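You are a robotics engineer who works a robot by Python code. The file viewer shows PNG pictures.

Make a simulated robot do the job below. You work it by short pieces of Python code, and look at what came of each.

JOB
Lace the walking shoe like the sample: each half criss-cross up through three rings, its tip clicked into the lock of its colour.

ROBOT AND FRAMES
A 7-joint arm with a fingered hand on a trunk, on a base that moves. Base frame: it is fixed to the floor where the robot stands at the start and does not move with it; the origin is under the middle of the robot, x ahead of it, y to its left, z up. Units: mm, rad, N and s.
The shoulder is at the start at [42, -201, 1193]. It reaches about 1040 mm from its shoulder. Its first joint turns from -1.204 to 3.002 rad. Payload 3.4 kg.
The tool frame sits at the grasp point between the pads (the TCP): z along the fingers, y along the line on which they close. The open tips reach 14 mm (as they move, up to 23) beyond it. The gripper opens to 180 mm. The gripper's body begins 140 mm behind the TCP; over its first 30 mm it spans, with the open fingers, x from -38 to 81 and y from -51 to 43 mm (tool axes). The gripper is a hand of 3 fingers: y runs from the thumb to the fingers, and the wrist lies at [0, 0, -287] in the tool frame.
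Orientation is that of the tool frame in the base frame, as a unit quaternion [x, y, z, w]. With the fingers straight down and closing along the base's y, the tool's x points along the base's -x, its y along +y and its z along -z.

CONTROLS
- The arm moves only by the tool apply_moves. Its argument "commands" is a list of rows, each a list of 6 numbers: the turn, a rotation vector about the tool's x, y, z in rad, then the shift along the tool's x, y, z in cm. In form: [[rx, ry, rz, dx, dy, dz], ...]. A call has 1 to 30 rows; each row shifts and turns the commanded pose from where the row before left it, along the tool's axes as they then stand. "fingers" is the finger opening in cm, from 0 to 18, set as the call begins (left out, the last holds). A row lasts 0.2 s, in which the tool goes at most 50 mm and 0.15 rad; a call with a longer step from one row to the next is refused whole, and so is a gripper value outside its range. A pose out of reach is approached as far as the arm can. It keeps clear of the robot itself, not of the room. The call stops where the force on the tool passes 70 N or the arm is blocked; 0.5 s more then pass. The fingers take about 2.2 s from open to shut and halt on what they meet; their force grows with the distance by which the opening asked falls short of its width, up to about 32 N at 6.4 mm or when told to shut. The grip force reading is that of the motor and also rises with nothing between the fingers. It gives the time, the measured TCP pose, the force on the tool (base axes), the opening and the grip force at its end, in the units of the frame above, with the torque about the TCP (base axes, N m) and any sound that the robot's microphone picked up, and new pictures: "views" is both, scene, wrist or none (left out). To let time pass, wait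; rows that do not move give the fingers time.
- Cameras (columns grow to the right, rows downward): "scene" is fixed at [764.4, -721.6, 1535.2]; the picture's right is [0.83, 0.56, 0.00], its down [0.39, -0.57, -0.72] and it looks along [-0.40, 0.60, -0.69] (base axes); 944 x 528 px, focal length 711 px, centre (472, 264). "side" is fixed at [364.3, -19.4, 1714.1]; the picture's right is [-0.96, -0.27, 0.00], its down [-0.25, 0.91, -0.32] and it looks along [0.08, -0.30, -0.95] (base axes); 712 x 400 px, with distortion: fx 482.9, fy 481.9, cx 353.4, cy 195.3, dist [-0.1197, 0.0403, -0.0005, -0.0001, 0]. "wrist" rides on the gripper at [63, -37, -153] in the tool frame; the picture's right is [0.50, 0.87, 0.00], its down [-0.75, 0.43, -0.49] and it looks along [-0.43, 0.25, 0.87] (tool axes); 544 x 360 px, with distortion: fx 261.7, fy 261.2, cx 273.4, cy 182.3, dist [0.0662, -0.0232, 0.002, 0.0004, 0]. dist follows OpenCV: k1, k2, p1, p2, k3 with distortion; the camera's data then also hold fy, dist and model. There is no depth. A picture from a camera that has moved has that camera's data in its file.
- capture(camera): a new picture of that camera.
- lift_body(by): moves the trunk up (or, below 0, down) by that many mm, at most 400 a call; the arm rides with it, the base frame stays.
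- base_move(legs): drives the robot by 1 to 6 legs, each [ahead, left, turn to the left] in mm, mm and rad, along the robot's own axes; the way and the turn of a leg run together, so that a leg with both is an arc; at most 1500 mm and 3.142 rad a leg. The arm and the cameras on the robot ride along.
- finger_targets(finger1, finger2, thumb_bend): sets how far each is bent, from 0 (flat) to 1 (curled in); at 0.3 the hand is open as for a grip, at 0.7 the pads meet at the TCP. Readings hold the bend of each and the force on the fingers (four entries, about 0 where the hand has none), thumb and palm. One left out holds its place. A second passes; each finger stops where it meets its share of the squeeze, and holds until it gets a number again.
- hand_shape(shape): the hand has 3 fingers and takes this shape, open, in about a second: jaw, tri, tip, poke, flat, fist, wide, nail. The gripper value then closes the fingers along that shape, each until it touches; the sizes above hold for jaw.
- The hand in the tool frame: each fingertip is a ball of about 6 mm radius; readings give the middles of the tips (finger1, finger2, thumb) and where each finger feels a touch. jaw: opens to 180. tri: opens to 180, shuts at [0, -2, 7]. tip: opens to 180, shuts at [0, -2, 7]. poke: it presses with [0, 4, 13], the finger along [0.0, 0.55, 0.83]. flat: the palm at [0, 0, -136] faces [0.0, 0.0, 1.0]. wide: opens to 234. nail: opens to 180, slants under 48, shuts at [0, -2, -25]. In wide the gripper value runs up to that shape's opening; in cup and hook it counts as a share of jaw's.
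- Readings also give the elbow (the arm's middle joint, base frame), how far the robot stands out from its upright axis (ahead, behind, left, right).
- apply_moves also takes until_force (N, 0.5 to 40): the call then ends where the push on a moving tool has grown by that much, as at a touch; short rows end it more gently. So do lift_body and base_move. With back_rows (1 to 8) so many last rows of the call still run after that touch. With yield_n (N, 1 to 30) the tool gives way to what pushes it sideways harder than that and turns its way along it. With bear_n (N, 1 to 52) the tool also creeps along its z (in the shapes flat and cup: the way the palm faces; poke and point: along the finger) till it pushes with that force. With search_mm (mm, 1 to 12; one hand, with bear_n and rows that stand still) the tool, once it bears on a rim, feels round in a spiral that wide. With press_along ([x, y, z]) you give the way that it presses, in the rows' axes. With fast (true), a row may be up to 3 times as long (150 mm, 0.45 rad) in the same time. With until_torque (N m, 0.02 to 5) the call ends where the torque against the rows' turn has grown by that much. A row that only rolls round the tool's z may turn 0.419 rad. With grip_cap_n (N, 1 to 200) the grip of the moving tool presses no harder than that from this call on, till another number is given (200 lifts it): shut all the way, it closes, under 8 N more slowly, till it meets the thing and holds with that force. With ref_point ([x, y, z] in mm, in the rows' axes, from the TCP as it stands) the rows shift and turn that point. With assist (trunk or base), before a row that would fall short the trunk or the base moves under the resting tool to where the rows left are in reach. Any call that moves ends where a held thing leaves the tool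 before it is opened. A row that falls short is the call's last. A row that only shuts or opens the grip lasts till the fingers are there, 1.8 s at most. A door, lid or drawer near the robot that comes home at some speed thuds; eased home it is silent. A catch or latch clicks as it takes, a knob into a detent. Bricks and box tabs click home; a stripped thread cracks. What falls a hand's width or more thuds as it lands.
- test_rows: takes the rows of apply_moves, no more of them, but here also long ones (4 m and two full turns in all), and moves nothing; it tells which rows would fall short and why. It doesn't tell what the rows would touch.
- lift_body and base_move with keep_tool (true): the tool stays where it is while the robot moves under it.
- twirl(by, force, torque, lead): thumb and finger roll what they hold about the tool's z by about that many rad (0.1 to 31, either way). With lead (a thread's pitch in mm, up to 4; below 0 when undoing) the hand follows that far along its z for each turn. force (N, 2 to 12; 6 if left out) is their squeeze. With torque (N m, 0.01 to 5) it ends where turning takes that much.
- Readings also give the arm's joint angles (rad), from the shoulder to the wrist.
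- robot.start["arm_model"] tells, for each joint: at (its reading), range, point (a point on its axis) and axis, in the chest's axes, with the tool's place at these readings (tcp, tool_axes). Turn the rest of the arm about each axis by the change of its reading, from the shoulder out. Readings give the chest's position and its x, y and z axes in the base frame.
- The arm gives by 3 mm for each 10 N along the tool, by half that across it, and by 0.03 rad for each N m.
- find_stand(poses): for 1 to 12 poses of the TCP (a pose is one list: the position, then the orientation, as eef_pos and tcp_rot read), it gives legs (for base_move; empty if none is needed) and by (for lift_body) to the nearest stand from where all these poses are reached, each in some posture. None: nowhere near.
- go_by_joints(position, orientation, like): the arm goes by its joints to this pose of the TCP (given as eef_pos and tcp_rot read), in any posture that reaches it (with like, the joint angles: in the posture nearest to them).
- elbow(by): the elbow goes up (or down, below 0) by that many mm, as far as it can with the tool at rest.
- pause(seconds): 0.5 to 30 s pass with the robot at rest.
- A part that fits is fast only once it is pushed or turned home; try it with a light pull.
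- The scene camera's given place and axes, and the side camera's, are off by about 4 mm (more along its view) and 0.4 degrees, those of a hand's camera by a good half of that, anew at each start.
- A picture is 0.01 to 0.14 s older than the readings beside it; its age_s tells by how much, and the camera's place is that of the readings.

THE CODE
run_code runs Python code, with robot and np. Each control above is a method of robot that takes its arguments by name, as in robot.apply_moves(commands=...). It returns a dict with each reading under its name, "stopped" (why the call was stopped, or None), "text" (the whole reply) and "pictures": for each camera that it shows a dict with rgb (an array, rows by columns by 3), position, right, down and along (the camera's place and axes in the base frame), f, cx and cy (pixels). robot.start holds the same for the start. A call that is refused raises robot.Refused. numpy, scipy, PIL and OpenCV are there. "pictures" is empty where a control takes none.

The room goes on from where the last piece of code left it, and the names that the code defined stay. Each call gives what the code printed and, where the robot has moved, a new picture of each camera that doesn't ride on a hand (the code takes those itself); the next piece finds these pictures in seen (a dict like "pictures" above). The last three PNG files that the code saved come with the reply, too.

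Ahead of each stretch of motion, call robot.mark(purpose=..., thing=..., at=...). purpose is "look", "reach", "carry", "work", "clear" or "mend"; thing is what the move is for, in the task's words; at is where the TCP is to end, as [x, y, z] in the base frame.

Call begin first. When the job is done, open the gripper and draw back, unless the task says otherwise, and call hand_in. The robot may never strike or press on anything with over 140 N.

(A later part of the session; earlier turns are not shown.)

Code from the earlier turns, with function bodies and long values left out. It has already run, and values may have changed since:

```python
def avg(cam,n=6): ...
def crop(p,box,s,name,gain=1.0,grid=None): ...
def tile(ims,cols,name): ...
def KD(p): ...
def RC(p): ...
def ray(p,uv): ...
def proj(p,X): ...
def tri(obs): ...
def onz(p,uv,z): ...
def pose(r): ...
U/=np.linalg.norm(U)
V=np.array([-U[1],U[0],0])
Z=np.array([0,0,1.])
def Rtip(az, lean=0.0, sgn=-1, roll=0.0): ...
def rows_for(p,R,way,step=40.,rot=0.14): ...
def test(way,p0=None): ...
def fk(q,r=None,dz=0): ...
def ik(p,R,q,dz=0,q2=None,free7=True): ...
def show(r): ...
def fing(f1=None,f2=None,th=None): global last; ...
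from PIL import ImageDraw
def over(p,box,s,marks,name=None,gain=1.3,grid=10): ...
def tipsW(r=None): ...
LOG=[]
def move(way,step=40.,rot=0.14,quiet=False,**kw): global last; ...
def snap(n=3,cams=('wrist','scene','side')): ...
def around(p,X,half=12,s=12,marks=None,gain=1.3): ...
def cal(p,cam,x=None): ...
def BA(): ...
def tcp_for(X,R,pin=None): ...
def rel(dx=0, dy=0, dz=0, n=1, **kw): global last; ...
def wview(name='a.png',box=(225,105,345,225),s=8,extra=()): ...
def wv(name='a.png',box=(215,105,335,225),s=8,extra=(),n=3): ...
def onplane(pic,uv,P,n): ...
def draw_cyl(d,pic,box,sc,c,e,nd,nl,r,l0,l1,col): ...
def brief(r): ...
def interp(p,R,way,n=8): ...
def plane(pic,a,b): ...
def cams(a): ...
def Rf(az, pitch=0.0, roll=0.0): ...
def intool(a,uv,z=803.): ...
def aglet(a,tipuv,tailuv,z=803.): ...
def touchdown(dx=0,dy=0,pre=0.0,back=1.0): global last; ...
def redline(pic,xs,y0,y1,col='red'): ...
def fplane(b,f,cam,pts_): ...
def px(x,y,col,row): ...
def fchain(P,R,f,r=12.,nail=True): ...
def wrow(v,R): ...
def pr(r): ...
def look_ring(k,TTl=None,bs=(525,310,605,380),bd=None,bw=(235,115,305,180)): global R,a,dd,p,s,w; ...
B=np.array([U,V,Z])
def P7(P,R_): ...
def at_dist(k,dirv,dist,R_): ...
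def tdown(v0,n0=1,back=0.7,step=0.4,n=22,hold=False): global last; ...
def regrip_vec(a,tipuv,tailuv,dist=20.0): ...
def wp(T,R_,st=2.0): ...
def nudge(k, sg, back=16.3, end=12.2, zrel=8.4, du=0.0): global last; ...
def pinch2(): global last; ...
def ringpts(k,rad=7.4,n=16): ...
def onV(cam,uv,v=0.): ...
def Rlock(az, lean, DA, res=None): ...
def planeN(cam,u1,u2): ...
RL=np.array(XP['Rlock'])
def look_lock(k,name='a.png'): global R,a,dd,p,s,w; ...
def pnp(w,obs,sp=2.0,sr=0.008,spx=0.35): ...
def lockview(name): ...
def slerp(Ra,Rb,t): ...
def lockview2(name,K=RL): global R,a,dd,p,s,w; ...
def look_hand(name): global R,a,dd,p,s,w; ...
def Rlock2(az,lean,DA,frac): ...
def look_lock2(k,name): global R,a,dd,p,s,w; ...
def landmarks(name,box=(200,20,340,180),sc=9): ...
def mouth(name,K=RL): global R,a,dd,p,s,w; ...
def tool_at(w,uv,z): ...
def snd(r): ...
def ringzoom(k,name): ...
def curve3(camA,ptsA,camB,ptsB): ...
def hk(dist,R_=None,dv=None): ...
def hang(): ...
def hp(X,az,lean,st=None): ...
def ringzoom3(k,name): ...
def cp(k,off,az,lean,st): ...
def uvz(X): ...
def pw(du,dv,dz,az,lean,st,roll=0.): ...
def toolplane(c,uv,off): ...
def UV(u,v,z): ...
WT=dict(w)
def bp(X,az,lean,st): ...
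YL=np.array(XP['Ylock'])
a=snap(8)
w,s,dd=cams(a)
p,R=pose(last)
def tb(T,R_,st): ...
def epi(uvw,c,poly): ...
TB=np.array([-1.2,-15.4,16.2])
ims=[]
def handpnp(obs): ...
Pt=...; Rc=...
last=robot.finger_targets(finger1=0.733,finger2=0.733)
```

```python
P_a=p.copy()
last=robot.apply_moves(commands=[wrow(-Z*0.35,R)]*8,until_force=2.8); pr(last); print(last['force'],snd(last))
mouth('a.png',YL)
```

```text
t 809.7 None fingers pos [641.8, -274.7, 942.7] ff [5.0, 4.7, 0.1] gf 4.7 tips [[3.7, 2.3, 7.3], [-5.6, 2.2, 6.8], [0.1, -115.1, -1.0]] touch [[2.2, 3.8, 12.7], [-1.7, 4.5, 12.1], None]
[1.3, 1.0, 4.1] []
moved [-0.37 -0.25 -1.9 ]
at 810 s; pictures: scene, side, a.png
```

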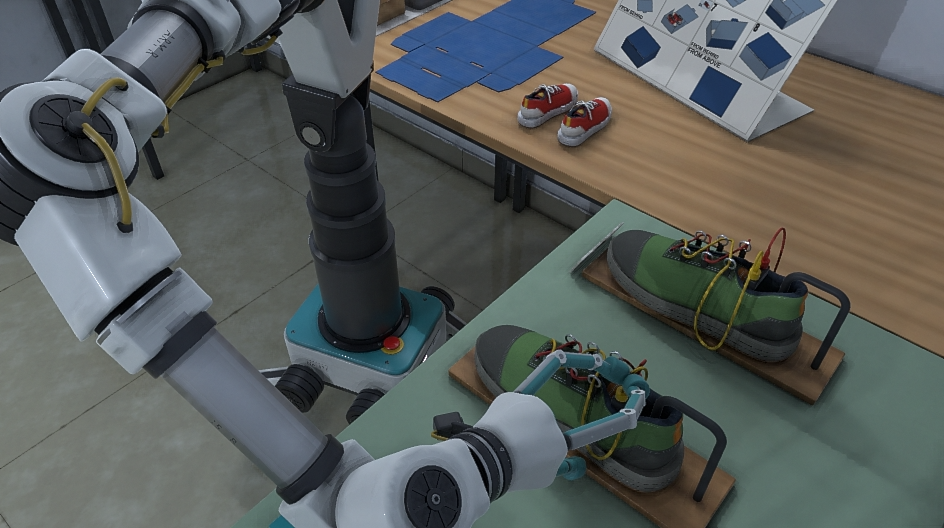

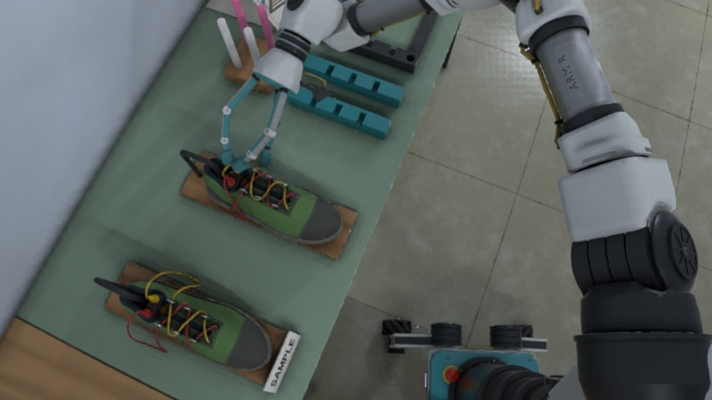

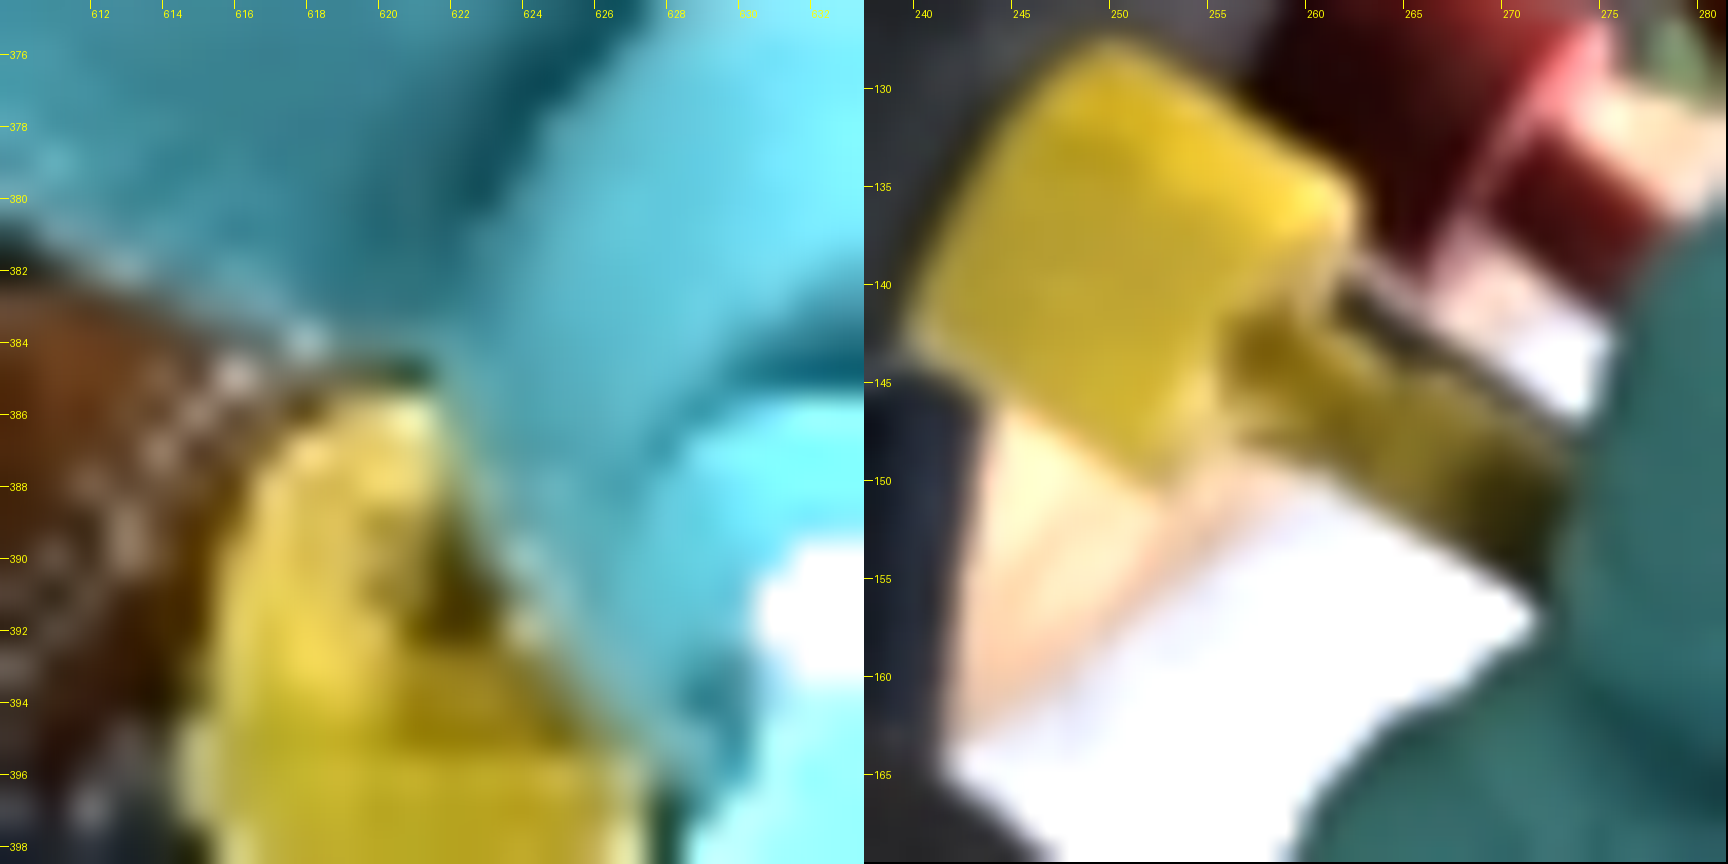

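```python
P_a=p.copy()
last=robot.apply_moves(commands=[wrow(-Z*0.35,R)]*8,until_force=2.5); pr(last); print(last['force'],snd(last))
mouth('a.png',YL)
```

```text
t 811.5 None fingers pos [642.2, -273.3, 940.6] ff [5.2, 4.9, 0.1] gf 4.6 tips [[3.7, 2.6, 6.8], [-5.0, 2.9, 7.4], [0.1, -115.1, -1.0]] touch [[2.3, 4.4, 13.1], [-1.9, 4.8, 13.0], None]
[0.3, 1.0, 5.8] []
moved [ 0.23  1.44 -2.1 ]
at 812 s; pictures: scene, side, a.png
```

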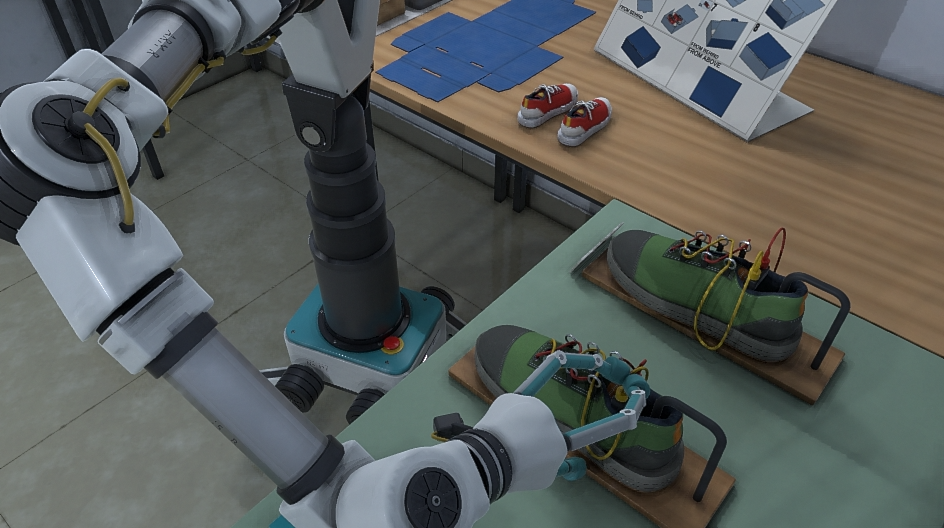

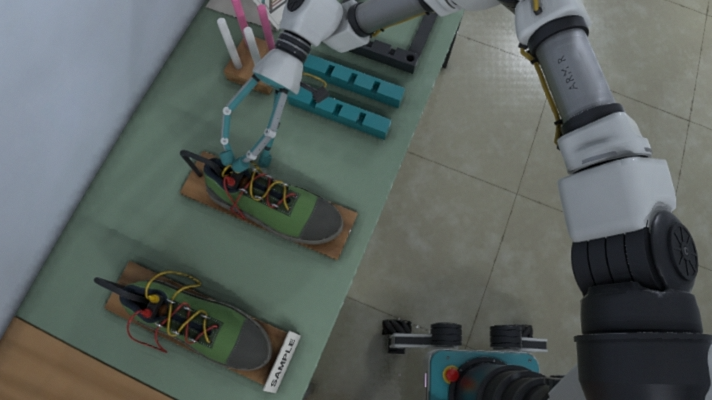

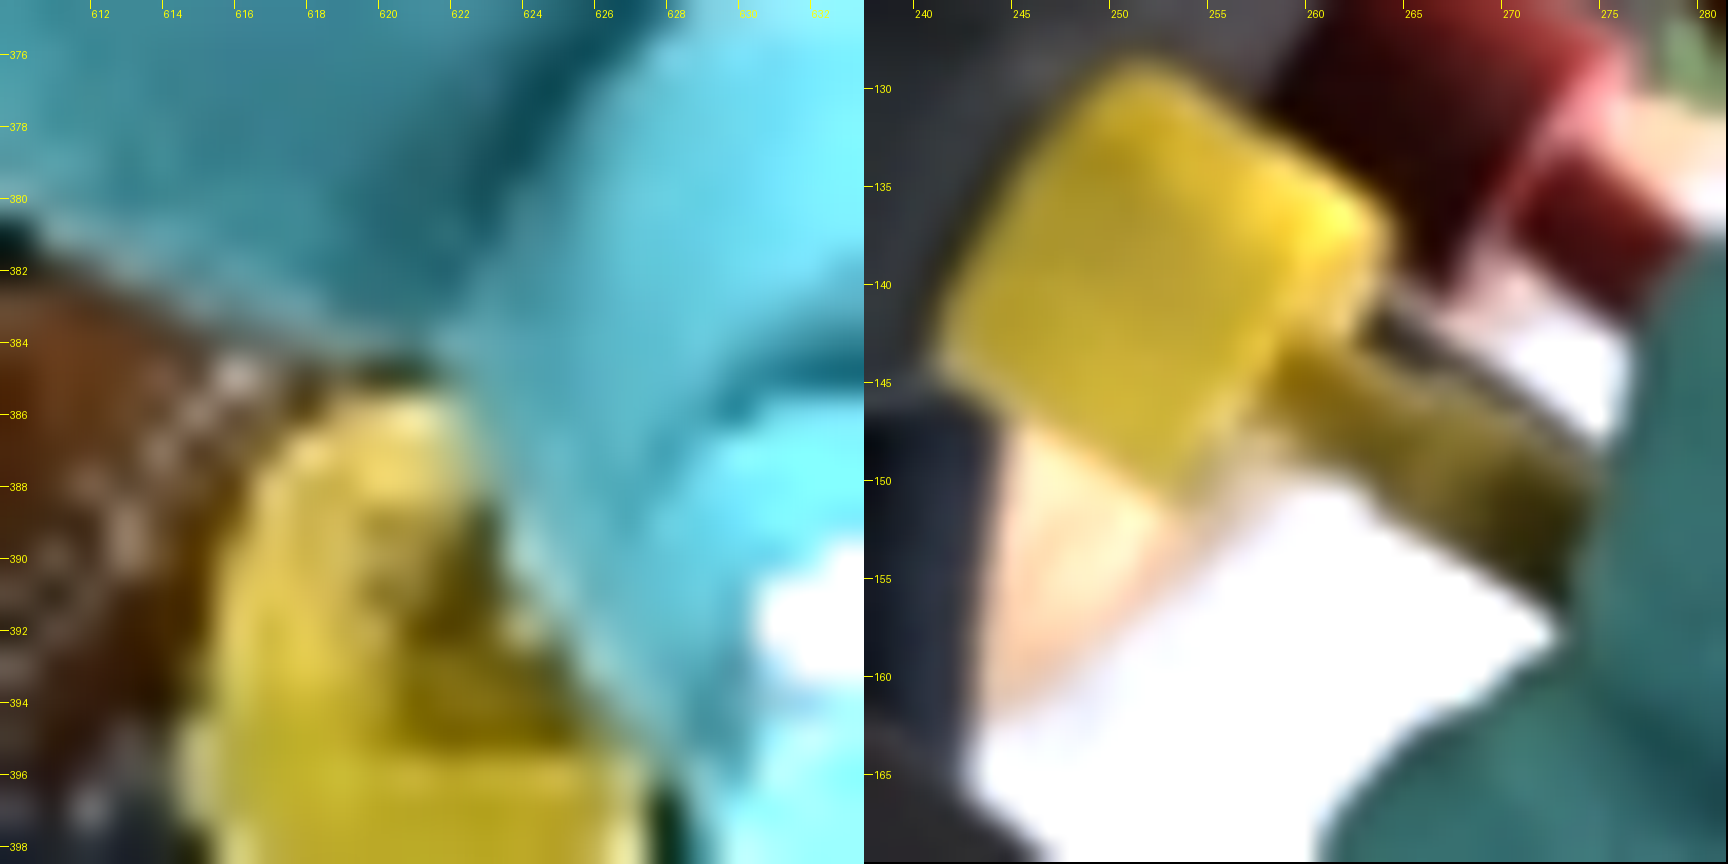

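```python
robot.mark(purpose='clear',thing='yellow lace tip standing in its lock',at=[float(x) for x in p-R[:,2]*30])
last=robot.finger_targets(finger1=0.678,finger2=0.678); pr(last); print(last['force'],snd(last))
mouth('a.png',YL); look_lock2('Ylock','b.png')
```

```text
t 812.4 None fingers pos [641.7, -273.6, 939.3] ff [0.1, 0.0, 0.0] gf 0.1 tips [[11.6, 6.7, 7.2], [-11.0, 6.3, 7.5], [0.1, -115.1, -1.0]] touch None
[0.6, 0.3, 0.9] []
moved [-0.23  1.08 -3.4 ]
ball-lock [ 1.07 -1.08 -4.17]
at 812 s; pictures: scene, side, a.png, b.png
```

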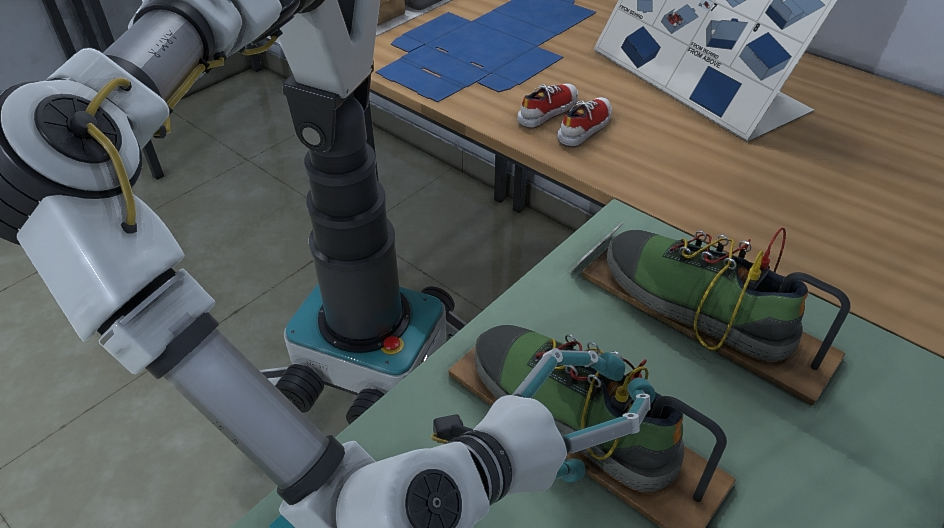

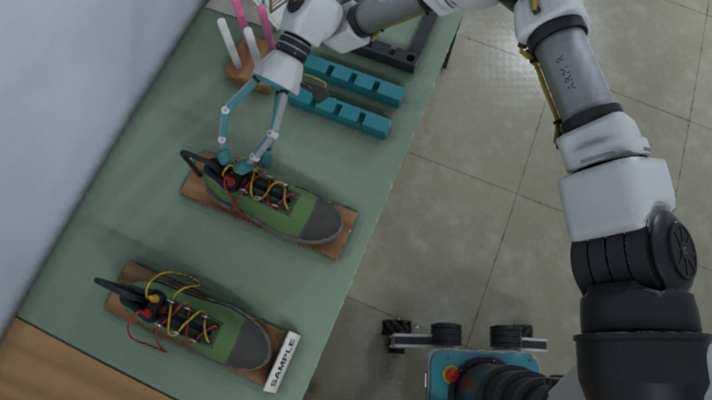

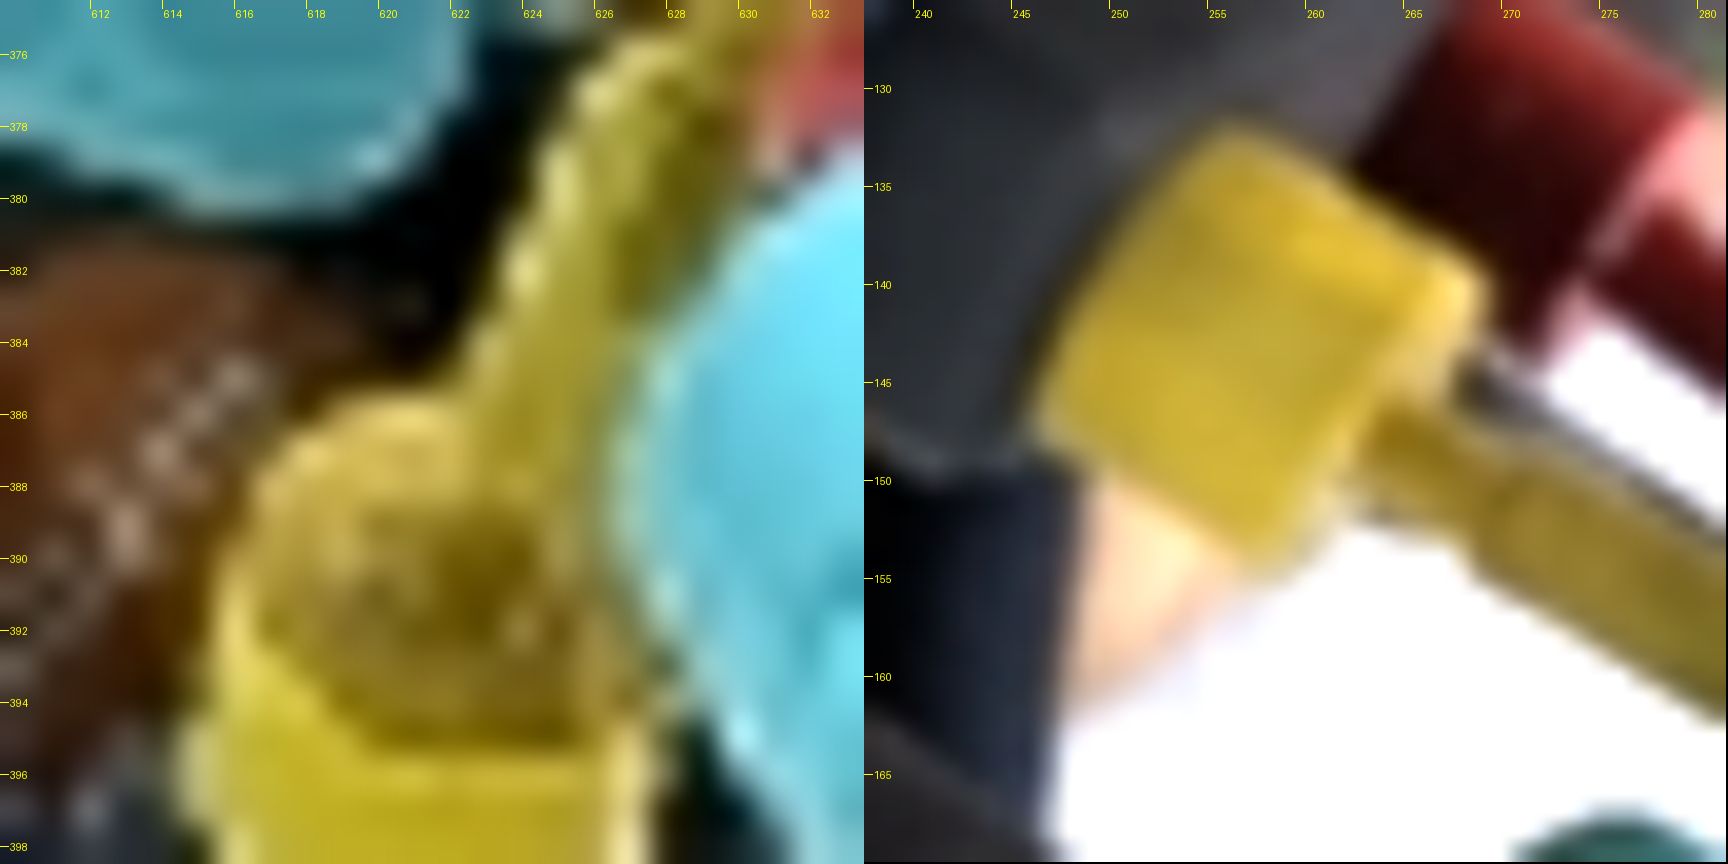

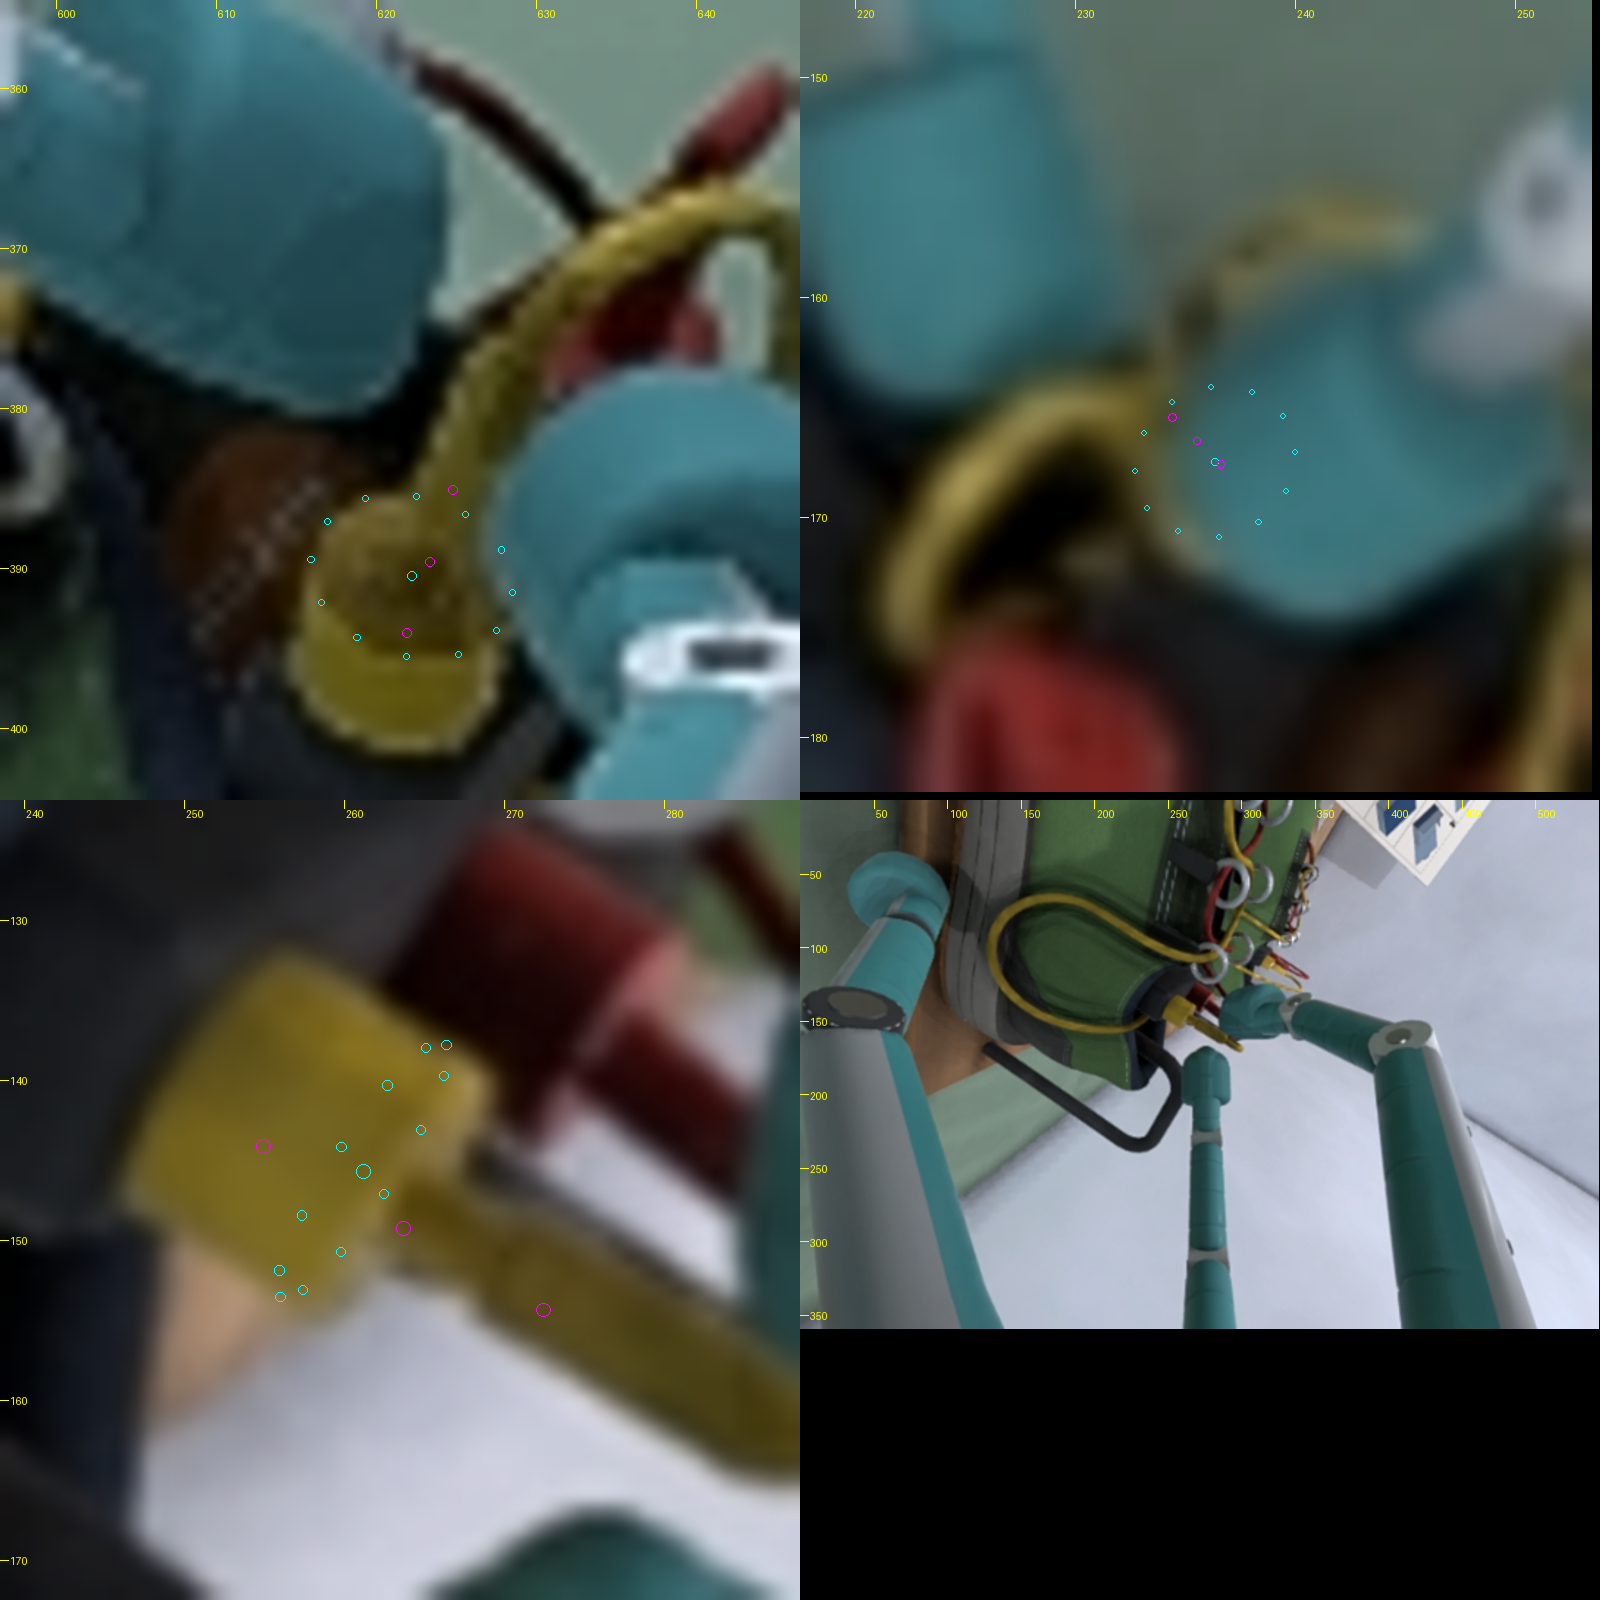

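```python
tile([crop(a['scene'],(610,355,660,405),16,None,1.8,5),crop(a['wrist'],(255,130,315,190),13.3,None,1.5,5),crop(a['side'],(212,152,248,188),22,None,1.6,5)],3,'a.png')
landmarks('b.png',(235,20,335,170),8)
for i in range(184,197):
    r=LOG[i]['r']; p_,R_=pose(r); print(i,r['clock'],np.round(B@(p_-RL),1),'az',round(np.degrees(np.arctan2(-R_[1,1],-R_[0,1]))),r['bend'],r['finger forces'][:3],r['force'],r.get('touch'))
```

```text
R1 [298.76 -16.64]
R2 [286.43  54.34]
R3 [275.11 109.3 ]
L1 [318.06  -0.97]
L2 [306.87  55.12]
L3 [295.04  99.49]
Rlock [274.69 136.4 ]
Ylock [261.21 145.72]
184 506.7 [ -3.2 -10.7  10.6] az -112 [0.66, 0.66, 0.04] [0.0, 0.0, 0.1] [0.4, 0.8, 0.4] None
185 514.0 [ 1.8  4.5 40.5] az -87 [0.66, 0.66, 0.66] [0.1, 0.0, 0.0] [0.0, -0.3, 0.0] None
186 516.1 [-1.6  3.2 30.9] az -87 [0.67, 0.67, 0.67] [0.0, 0.1, 0.0] [-0.1, 1.2, -0.3] None
187 517.5 [-1.6  3.  31. ] az -87 [0.69, 0.69, 0.7] [0.0, 0.1, 0.1] [0.2, -0.5, -0.1] [None, None, [0.6, -2.1, 10.4]]
188 519.4 [ 0.9  0.5 29.7] az -87 [0.7, 0.7, 0.7] [1.4, 1.0, 0.0] [-0.7, -0.7, 1.0] [[1.9, 0.5, 9.0], [-1.1, 1.5, 9.1], [0.1, -3.2, 10.4]]
189 522.1 [ 0.6  1.3 29.2] az -87 [0.7, 0.69, 0.7] [2.3, 1.3, 0.0] [0.0, -0.3, 6.9] [[1.2, 3.2, 10.3], [-2.1, 2.7, 9.3], [-0.2, -0.2, 10.0]]
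190 525.3 [ 1.2 -1.5 24.4] az -87 [0.7, 0.69, 0.7] [2.4, 1.5, 0.1] [0.4, -1.1, 4.1] [[1.2, 4.2, 10.5], [-2.6, 3.2, 9.5], [-1.6, -0.6, 10.4]]
191 534.0 [-6.4  3.2 78.2] az -87 [0.68, 0.68, 0.4] [0.0, 0.0, 0.0] [-0.1, 0.4, 0.4] None
192 542.1 [-170.3  118.2  -89.6] az 172 [0.68, 0.68, 0.16] [0.0, 0.0, 0.0] [-0.4, -0.1, 0.5] None
193 548.6 [-169.   115.6 -108.5] az 172 [0.68, 0.68, 0.16] [0.1, 0.1, 0.1] [-0.3, -0.1, 0.7] None
194 551.0 [-168.9  115.6 -108.4] az 172 [0.7, 0.7, 0.16] [2.9, 3.0, 0.0] [0.8, 0.2, 0.7] [[2.5, 3.1, 13.2], [-2.3, 3.5, 13.0], None]
195 553.9 [-169.9  116.  -107.6] az 172 [0.71, 0.71, 0.16] [3.8, 3.8, 0.0] [-0.7, 0.5, -0.1] [[1.8, 3.9, 12.9], [-2.4, 4.8, 12.1], None]
196 556.8 [-174.2  115.8 -107.9] az 172 [0.7, 0.71, 0.16] [3.6, 3.6, 0.1] [0.0, 0.0, 1.6] [[2.2, 3.2, 12.0], [-2.3, 2.6, 11.7], None]
at 812 s; pictures: b.png
```

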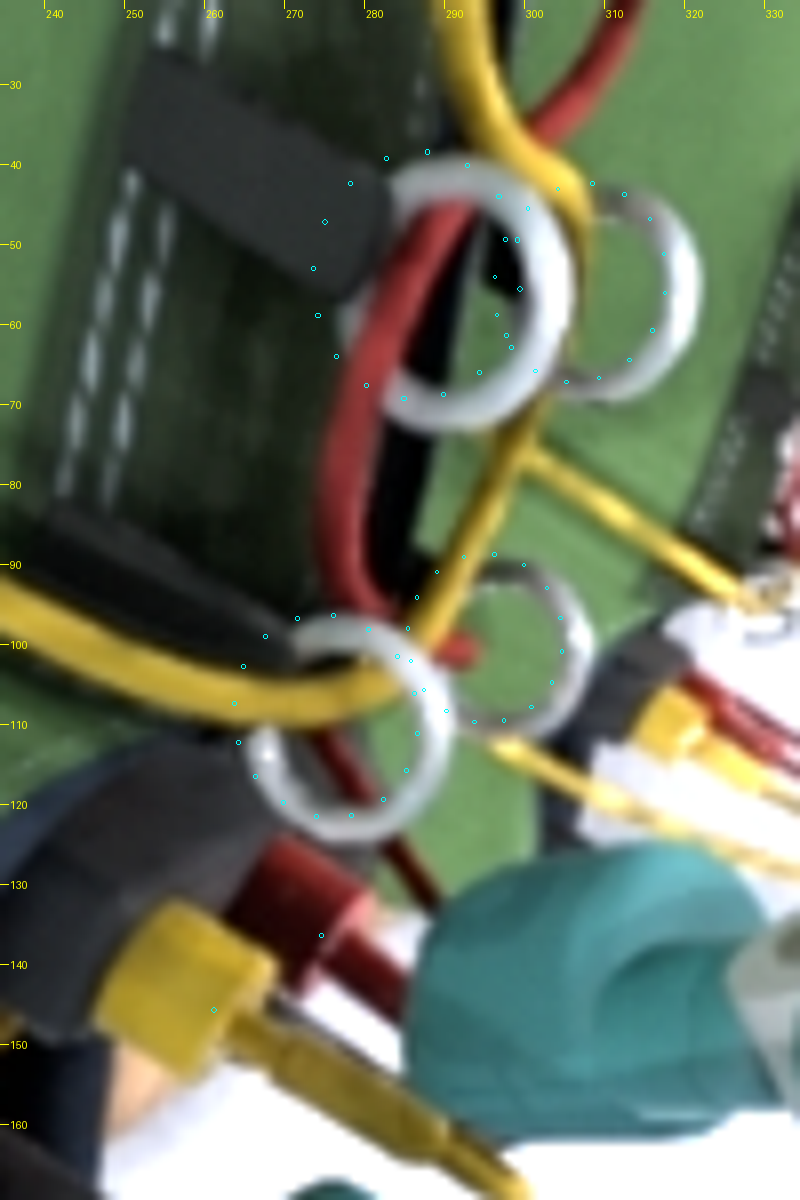

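View /workdir/runs/start0/a.png

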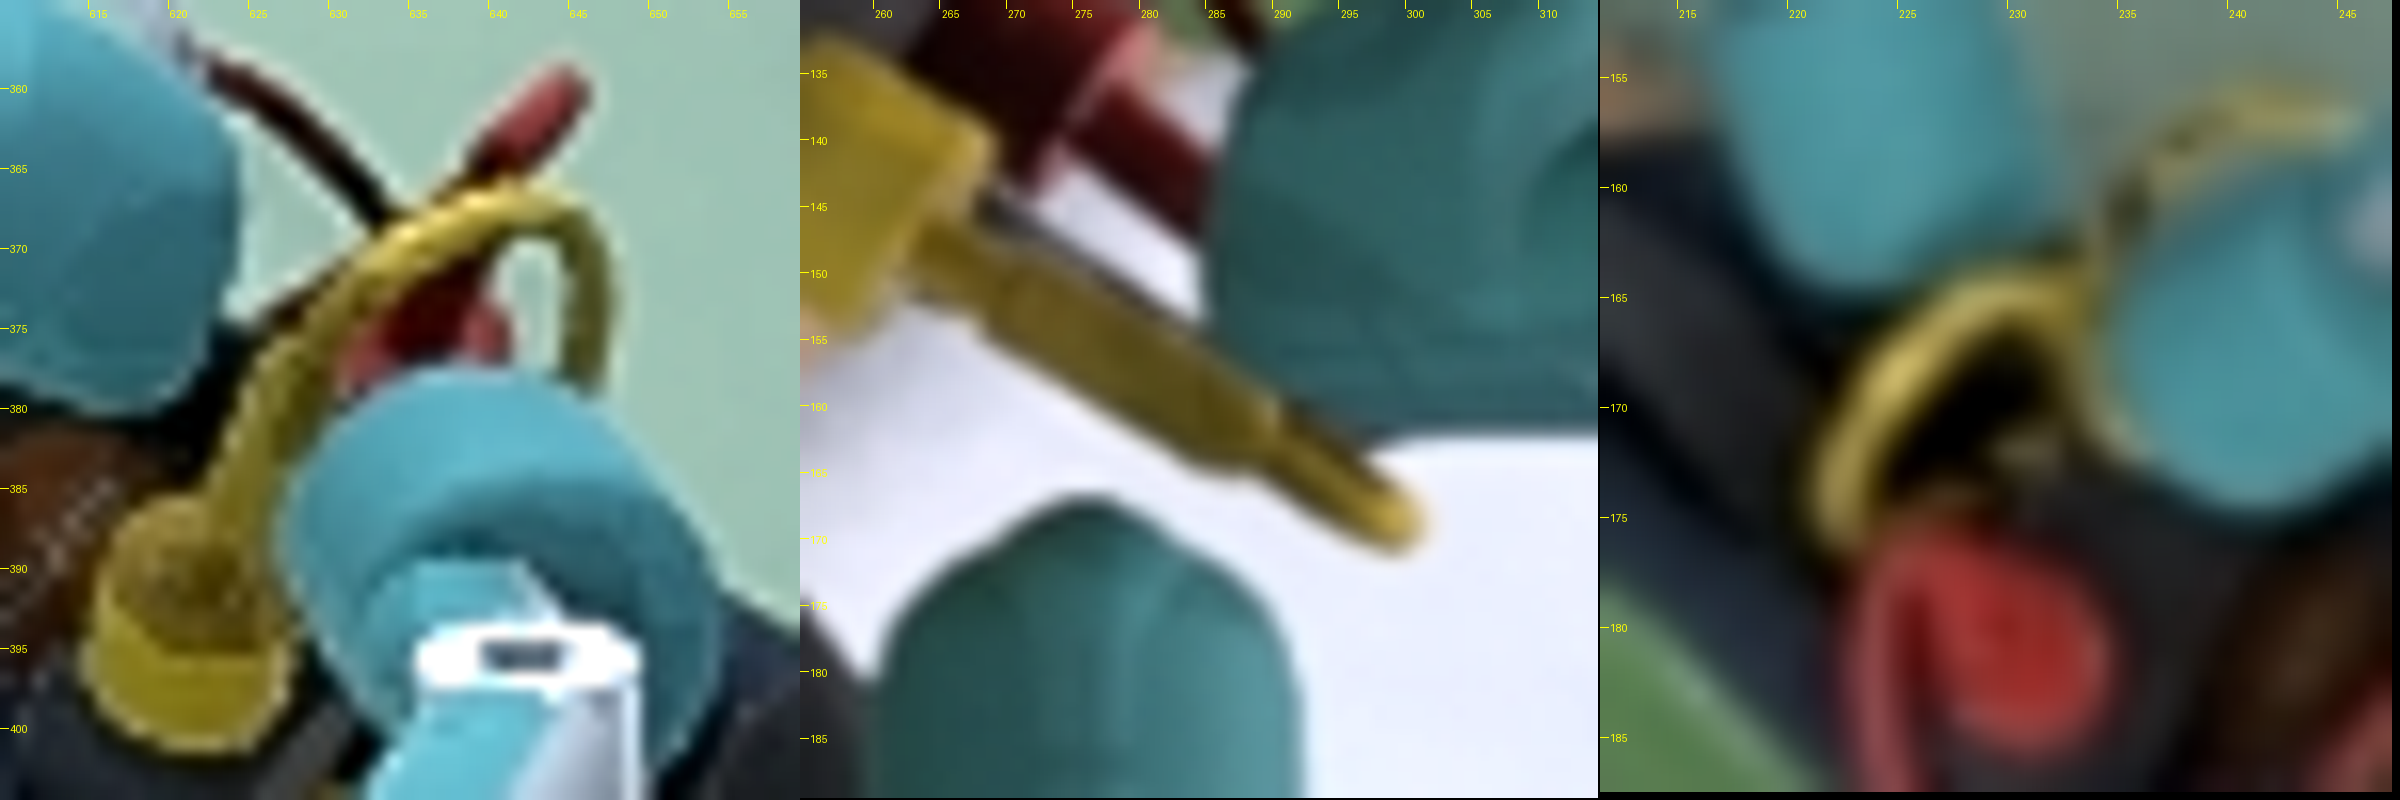

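```python
c,Pt,Rc=handpnp({'R2':(291.2,56),'R3':(278.3,110.4),'L2':(310.2,56.3),'L3':(297.5,100.5),'Ylock':(263.4,147.3),'Rlock':(276.5,137.2)})
TAIL,res=tri([(c,np.array([288.6,162.2])),(s,np.array([628.0,377.5]))]); print('tail',B@(TAIL-YL),res, proj(dd,TAIL))
SH,res=tri([(c,np.array([269.3,151.6])),(s,np.array([623.8,387.3]))]); print('shoulder',B@(SH-YL),res)
for X,e in curve3(dd,[(230,164.7),(227.5,166),(225,168.5),(223,172),(222.3,175)],s,[(628,377),(632,371.5),(636,368.5),(641,367.3),(644.5,368.5),(646.3,373),(646,379)]): print(np.round(B@(X-YL),1),round(e,2))
print(tri([(c,np.array([299,168.5])),(s,np.array([636,368.6]))])[0]-YL)
```

```text
shift [ 0.5   0.11 -3.26] rot [ 0.07 -0.69  0.16] res [-0.4 -0.2  0.1  0.3  0.   0.1  0.1  0.1  0.1 -0.4  0.2  0.2]
tcp by pnp [ -0.4  -10.38  14.25] read [ -0.69 -10.75  15.94]
tail [ 1.05  3.6  19.91] [array([-0.26,  0.12]), array([-0.06, -0.19])] [232.29 164.83]
shoulder [0.67 0.64 5.16] [array([ 0.29, -0.13]), array([0.06, 0.21])]
[ 2.2  6.7 26.5] 0.01
[ 3.9 11.2 29.4] 0.0
[ 6.3 16.6 28.1] 0.0
[ 8.7 22.3 22.8] 0.0
[10.8 25.5 13.9] 0.14
[ 5.52 11.19 28.42]
at 812 s; pictures: none, as the robot has not moved
```

```python
def rel(u,v,z): return YL+U*u+V*v+Z*z
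RU=Rtip(-117,0); off=p-Pt; print(B@off)
way=[(p-R[:,2]*22+Z*3,R,7.0),(rel(-2,-36,52),Rtip(-108,-48),15),(rel(0,-16,64),Rtip(-114,-20),15),(rel(1,3.6,48)+off*0.7,RU,10)]
test([(x[0],x[1]) for x in way])
robot.mark(purpose='reach',thing='tail of the yellow lace tip, to click it home',at=[float(x) for x in way[-1][0]])
move(way,rot=0.12,quiet=True); pr(last); print(snd(last))
for i in range(4):
    last=robot.finger_targets(finger1=0.66,finger2=0.66,thumb_bend=0.66); pr(last)
    if last['bend'][2]>0.645: break
lockview2('a.png',YL); landmarks('b.png',(210,40,370,220),7)
```

```text
[-0.29 -0.37  1.69]
every row is in reach
fingertips at the last pose, as now bent (base frame): [[638.0, -250.0, 965.0], [657.0, -261.0, 965.0], [593.0, -363.0, 973.0]]
  err [-0.3  -0.21 -0.15] [0.25 0.06 0.29]
t 816.4 None fingers pos [644.6, -260.0, 972.4] ff [0.0, 0.0, 0.0] gf 0.0 tips [[11.6, 6.7, 7.2], [-11.0, 6.3, 7.5], [0.1, -115.1, -1.0]] touch None
[]
t 817.7 None fingers pos [644.6, -259.9, 972.5] ff [0.0, 0.0, 0.0] gf 0.0 tips [[12.9, 8.2, 7.3], [-12.7, 6.9, 6.9], [-0.2, -81.4, 10.7]] touch None
t 819.2 None fingers pos [644.6, -260.0, 972.4] ff [0.0, 0.0, 0.0] gf 0.1 tips [[12.9, 8.2, 7.3], [-12.7, 6.9, 6.9], [-0.1, -41.9, 12.7]] touch None
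t 820.1 None fingers pos [644.6, -260.0, 972.4] ff [0.0, 0.1, 0.0] gf 0.1 tips [[12.9, 8.2, 7.3], [-12.7, 6.9, 6.9], [-0.3, -16.4, 7.0]] touch None
tcp-lock [ 0.52  3.1  49.04]
R1 [281.49   5.35]
R2 [274.23  53.7 ]
R3 [267.27  97.38]
L1 [339.97  17.53]
L2 [330.69  64.7 ]
L3 [321.33 106.89]
Rlock [302.42 142.25]
Ylock [271.29 137.01]
at 820 s; pictures: scene, side, a.png, b.png
```

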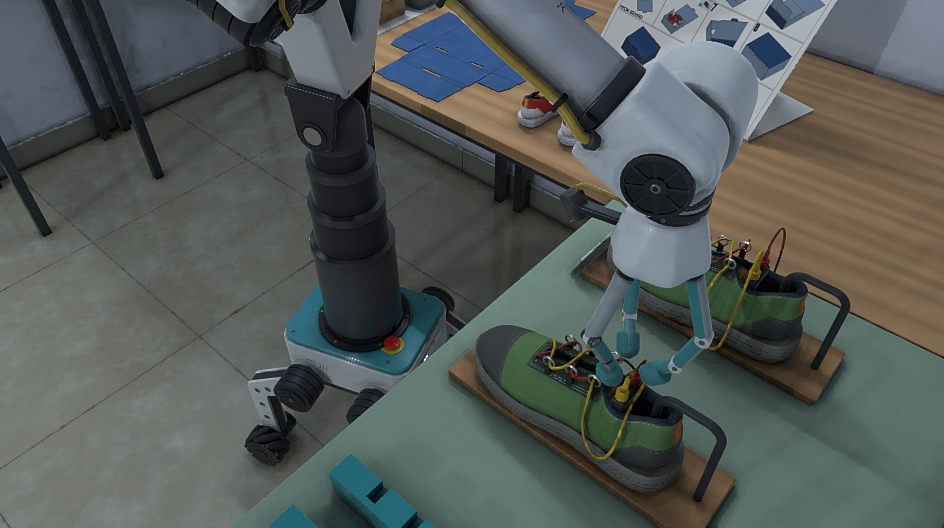

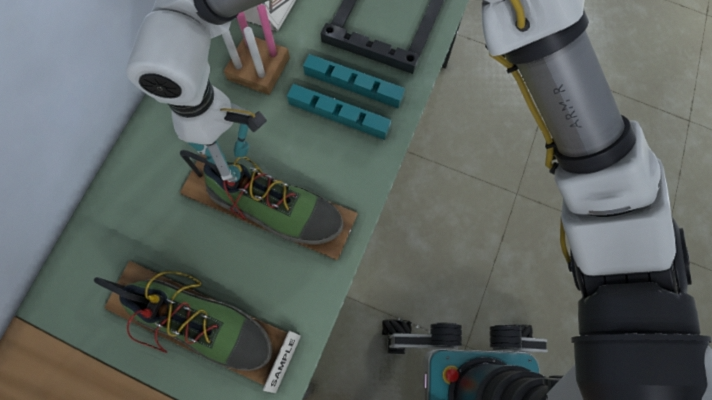

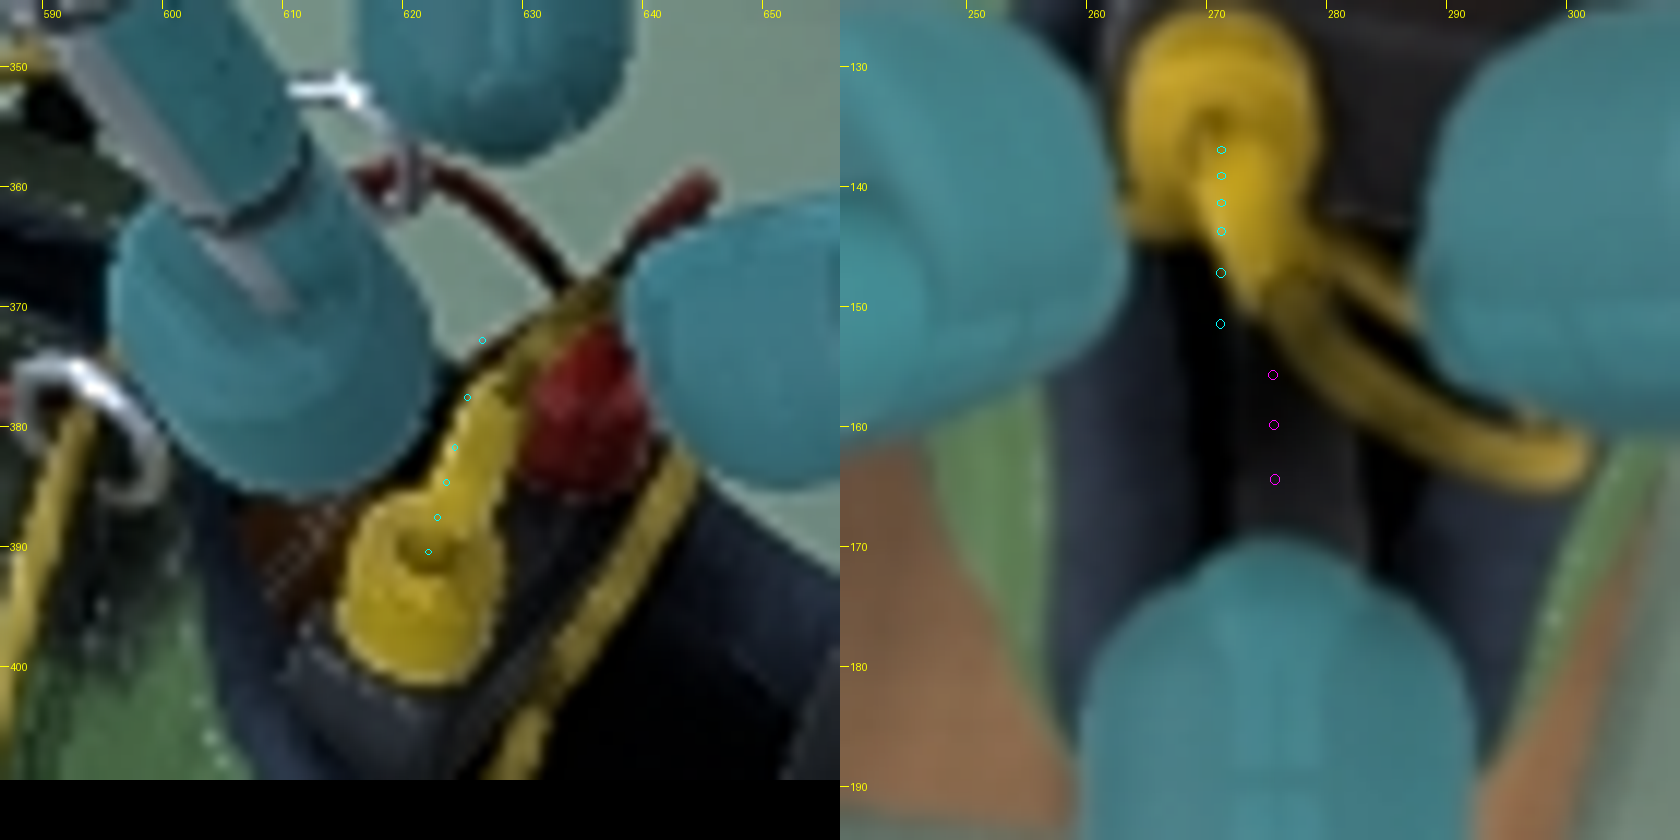

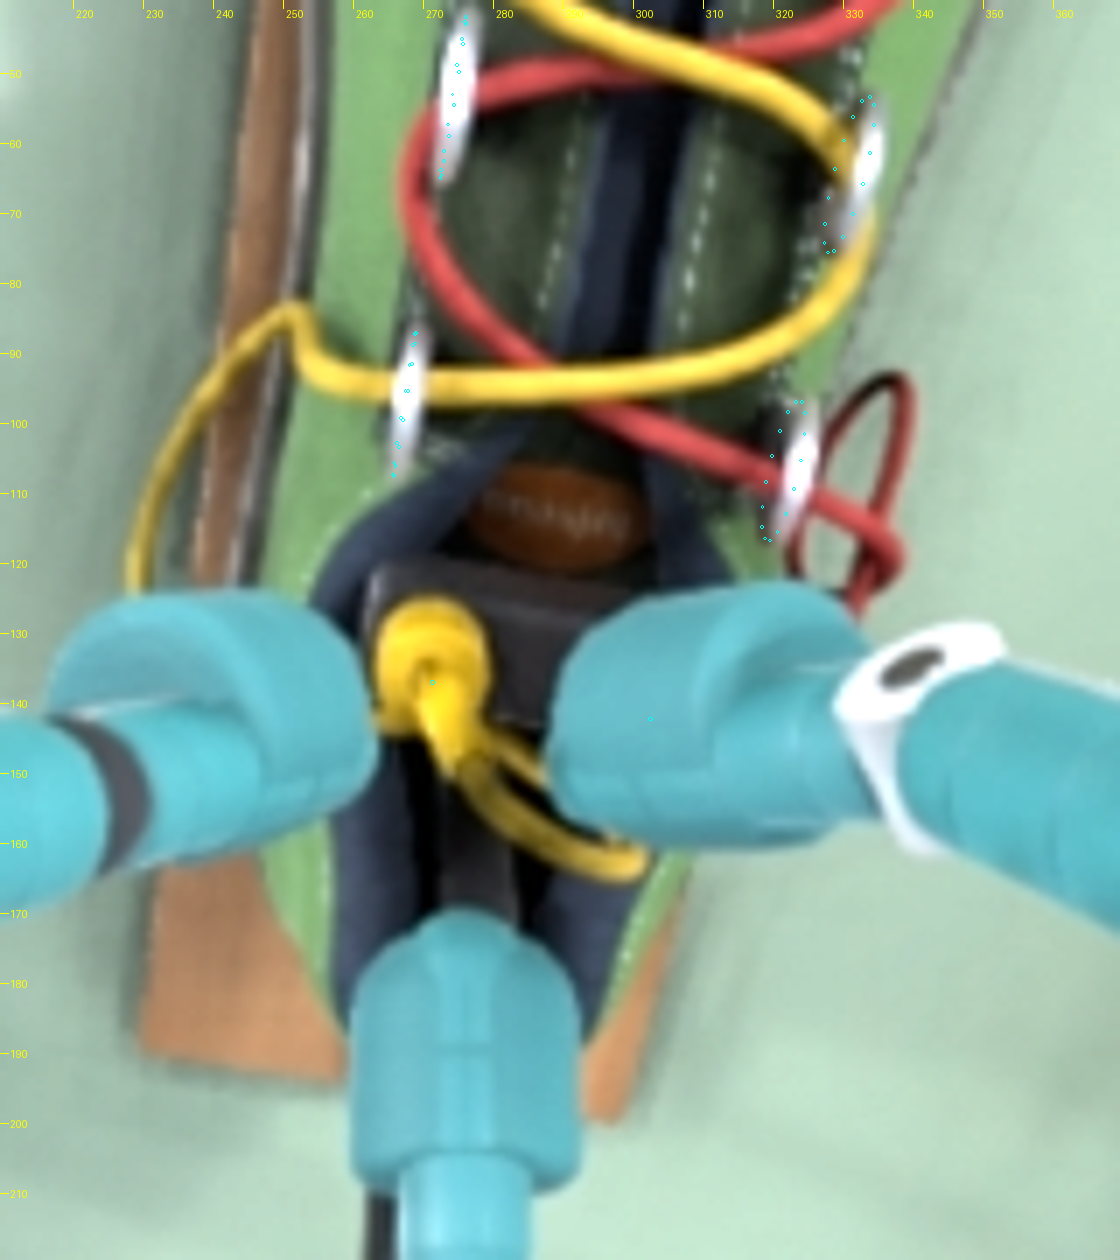

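```python
c,Pt,Rc=handpnp({'R2':(274.8,53.3),'R3':(267.8,96.6),'L2':(331.6,64.4),'L3':(322.3,106.6),'Ylock':(270.9,135.9)})
X,res=tri([(c,np.array([275.6,147.6])),(s,np.array([628.0,377.5]))]); print('tail',B@(X-YL),res,'tool',Rc.T@(X-Pt),'tool from TAIL',Rc.T@(TAIL-Pt))
print(proj(WT,(0,0.3,10.5)))
ims=[]
for i in (185,186,187,188,189,190):
    im=crop(LOG[i]['wrist'],(245,130,310,185),8,None,1.5,5); ImageDraw.Draw(im).text((100,400),str(i),fill=(255,0,255)); ims.append(im)
tile(ims,3,'c.png')
```

```text
shift [0.18 0.05 0.03] rot [-0.18 -0.1   0.38] res [ 0.2 -0.4 -0.1  0.  -0.1 -0.  -0.5 -0.   0.6  0.5]
tcp by pnp [ 0.36  3.   48.17] read [ 0.52  3.1  49.04]
tail [ 1.15  3.47 19.78] [array([0.05, 0.08]), array([-0.07,  0.02])] tool [-0.57  0.63 28.39] tool from TAIL [-0.44  0.72 28.26]
[275.86 156.63]
at 820 s; pictures: c.png
```

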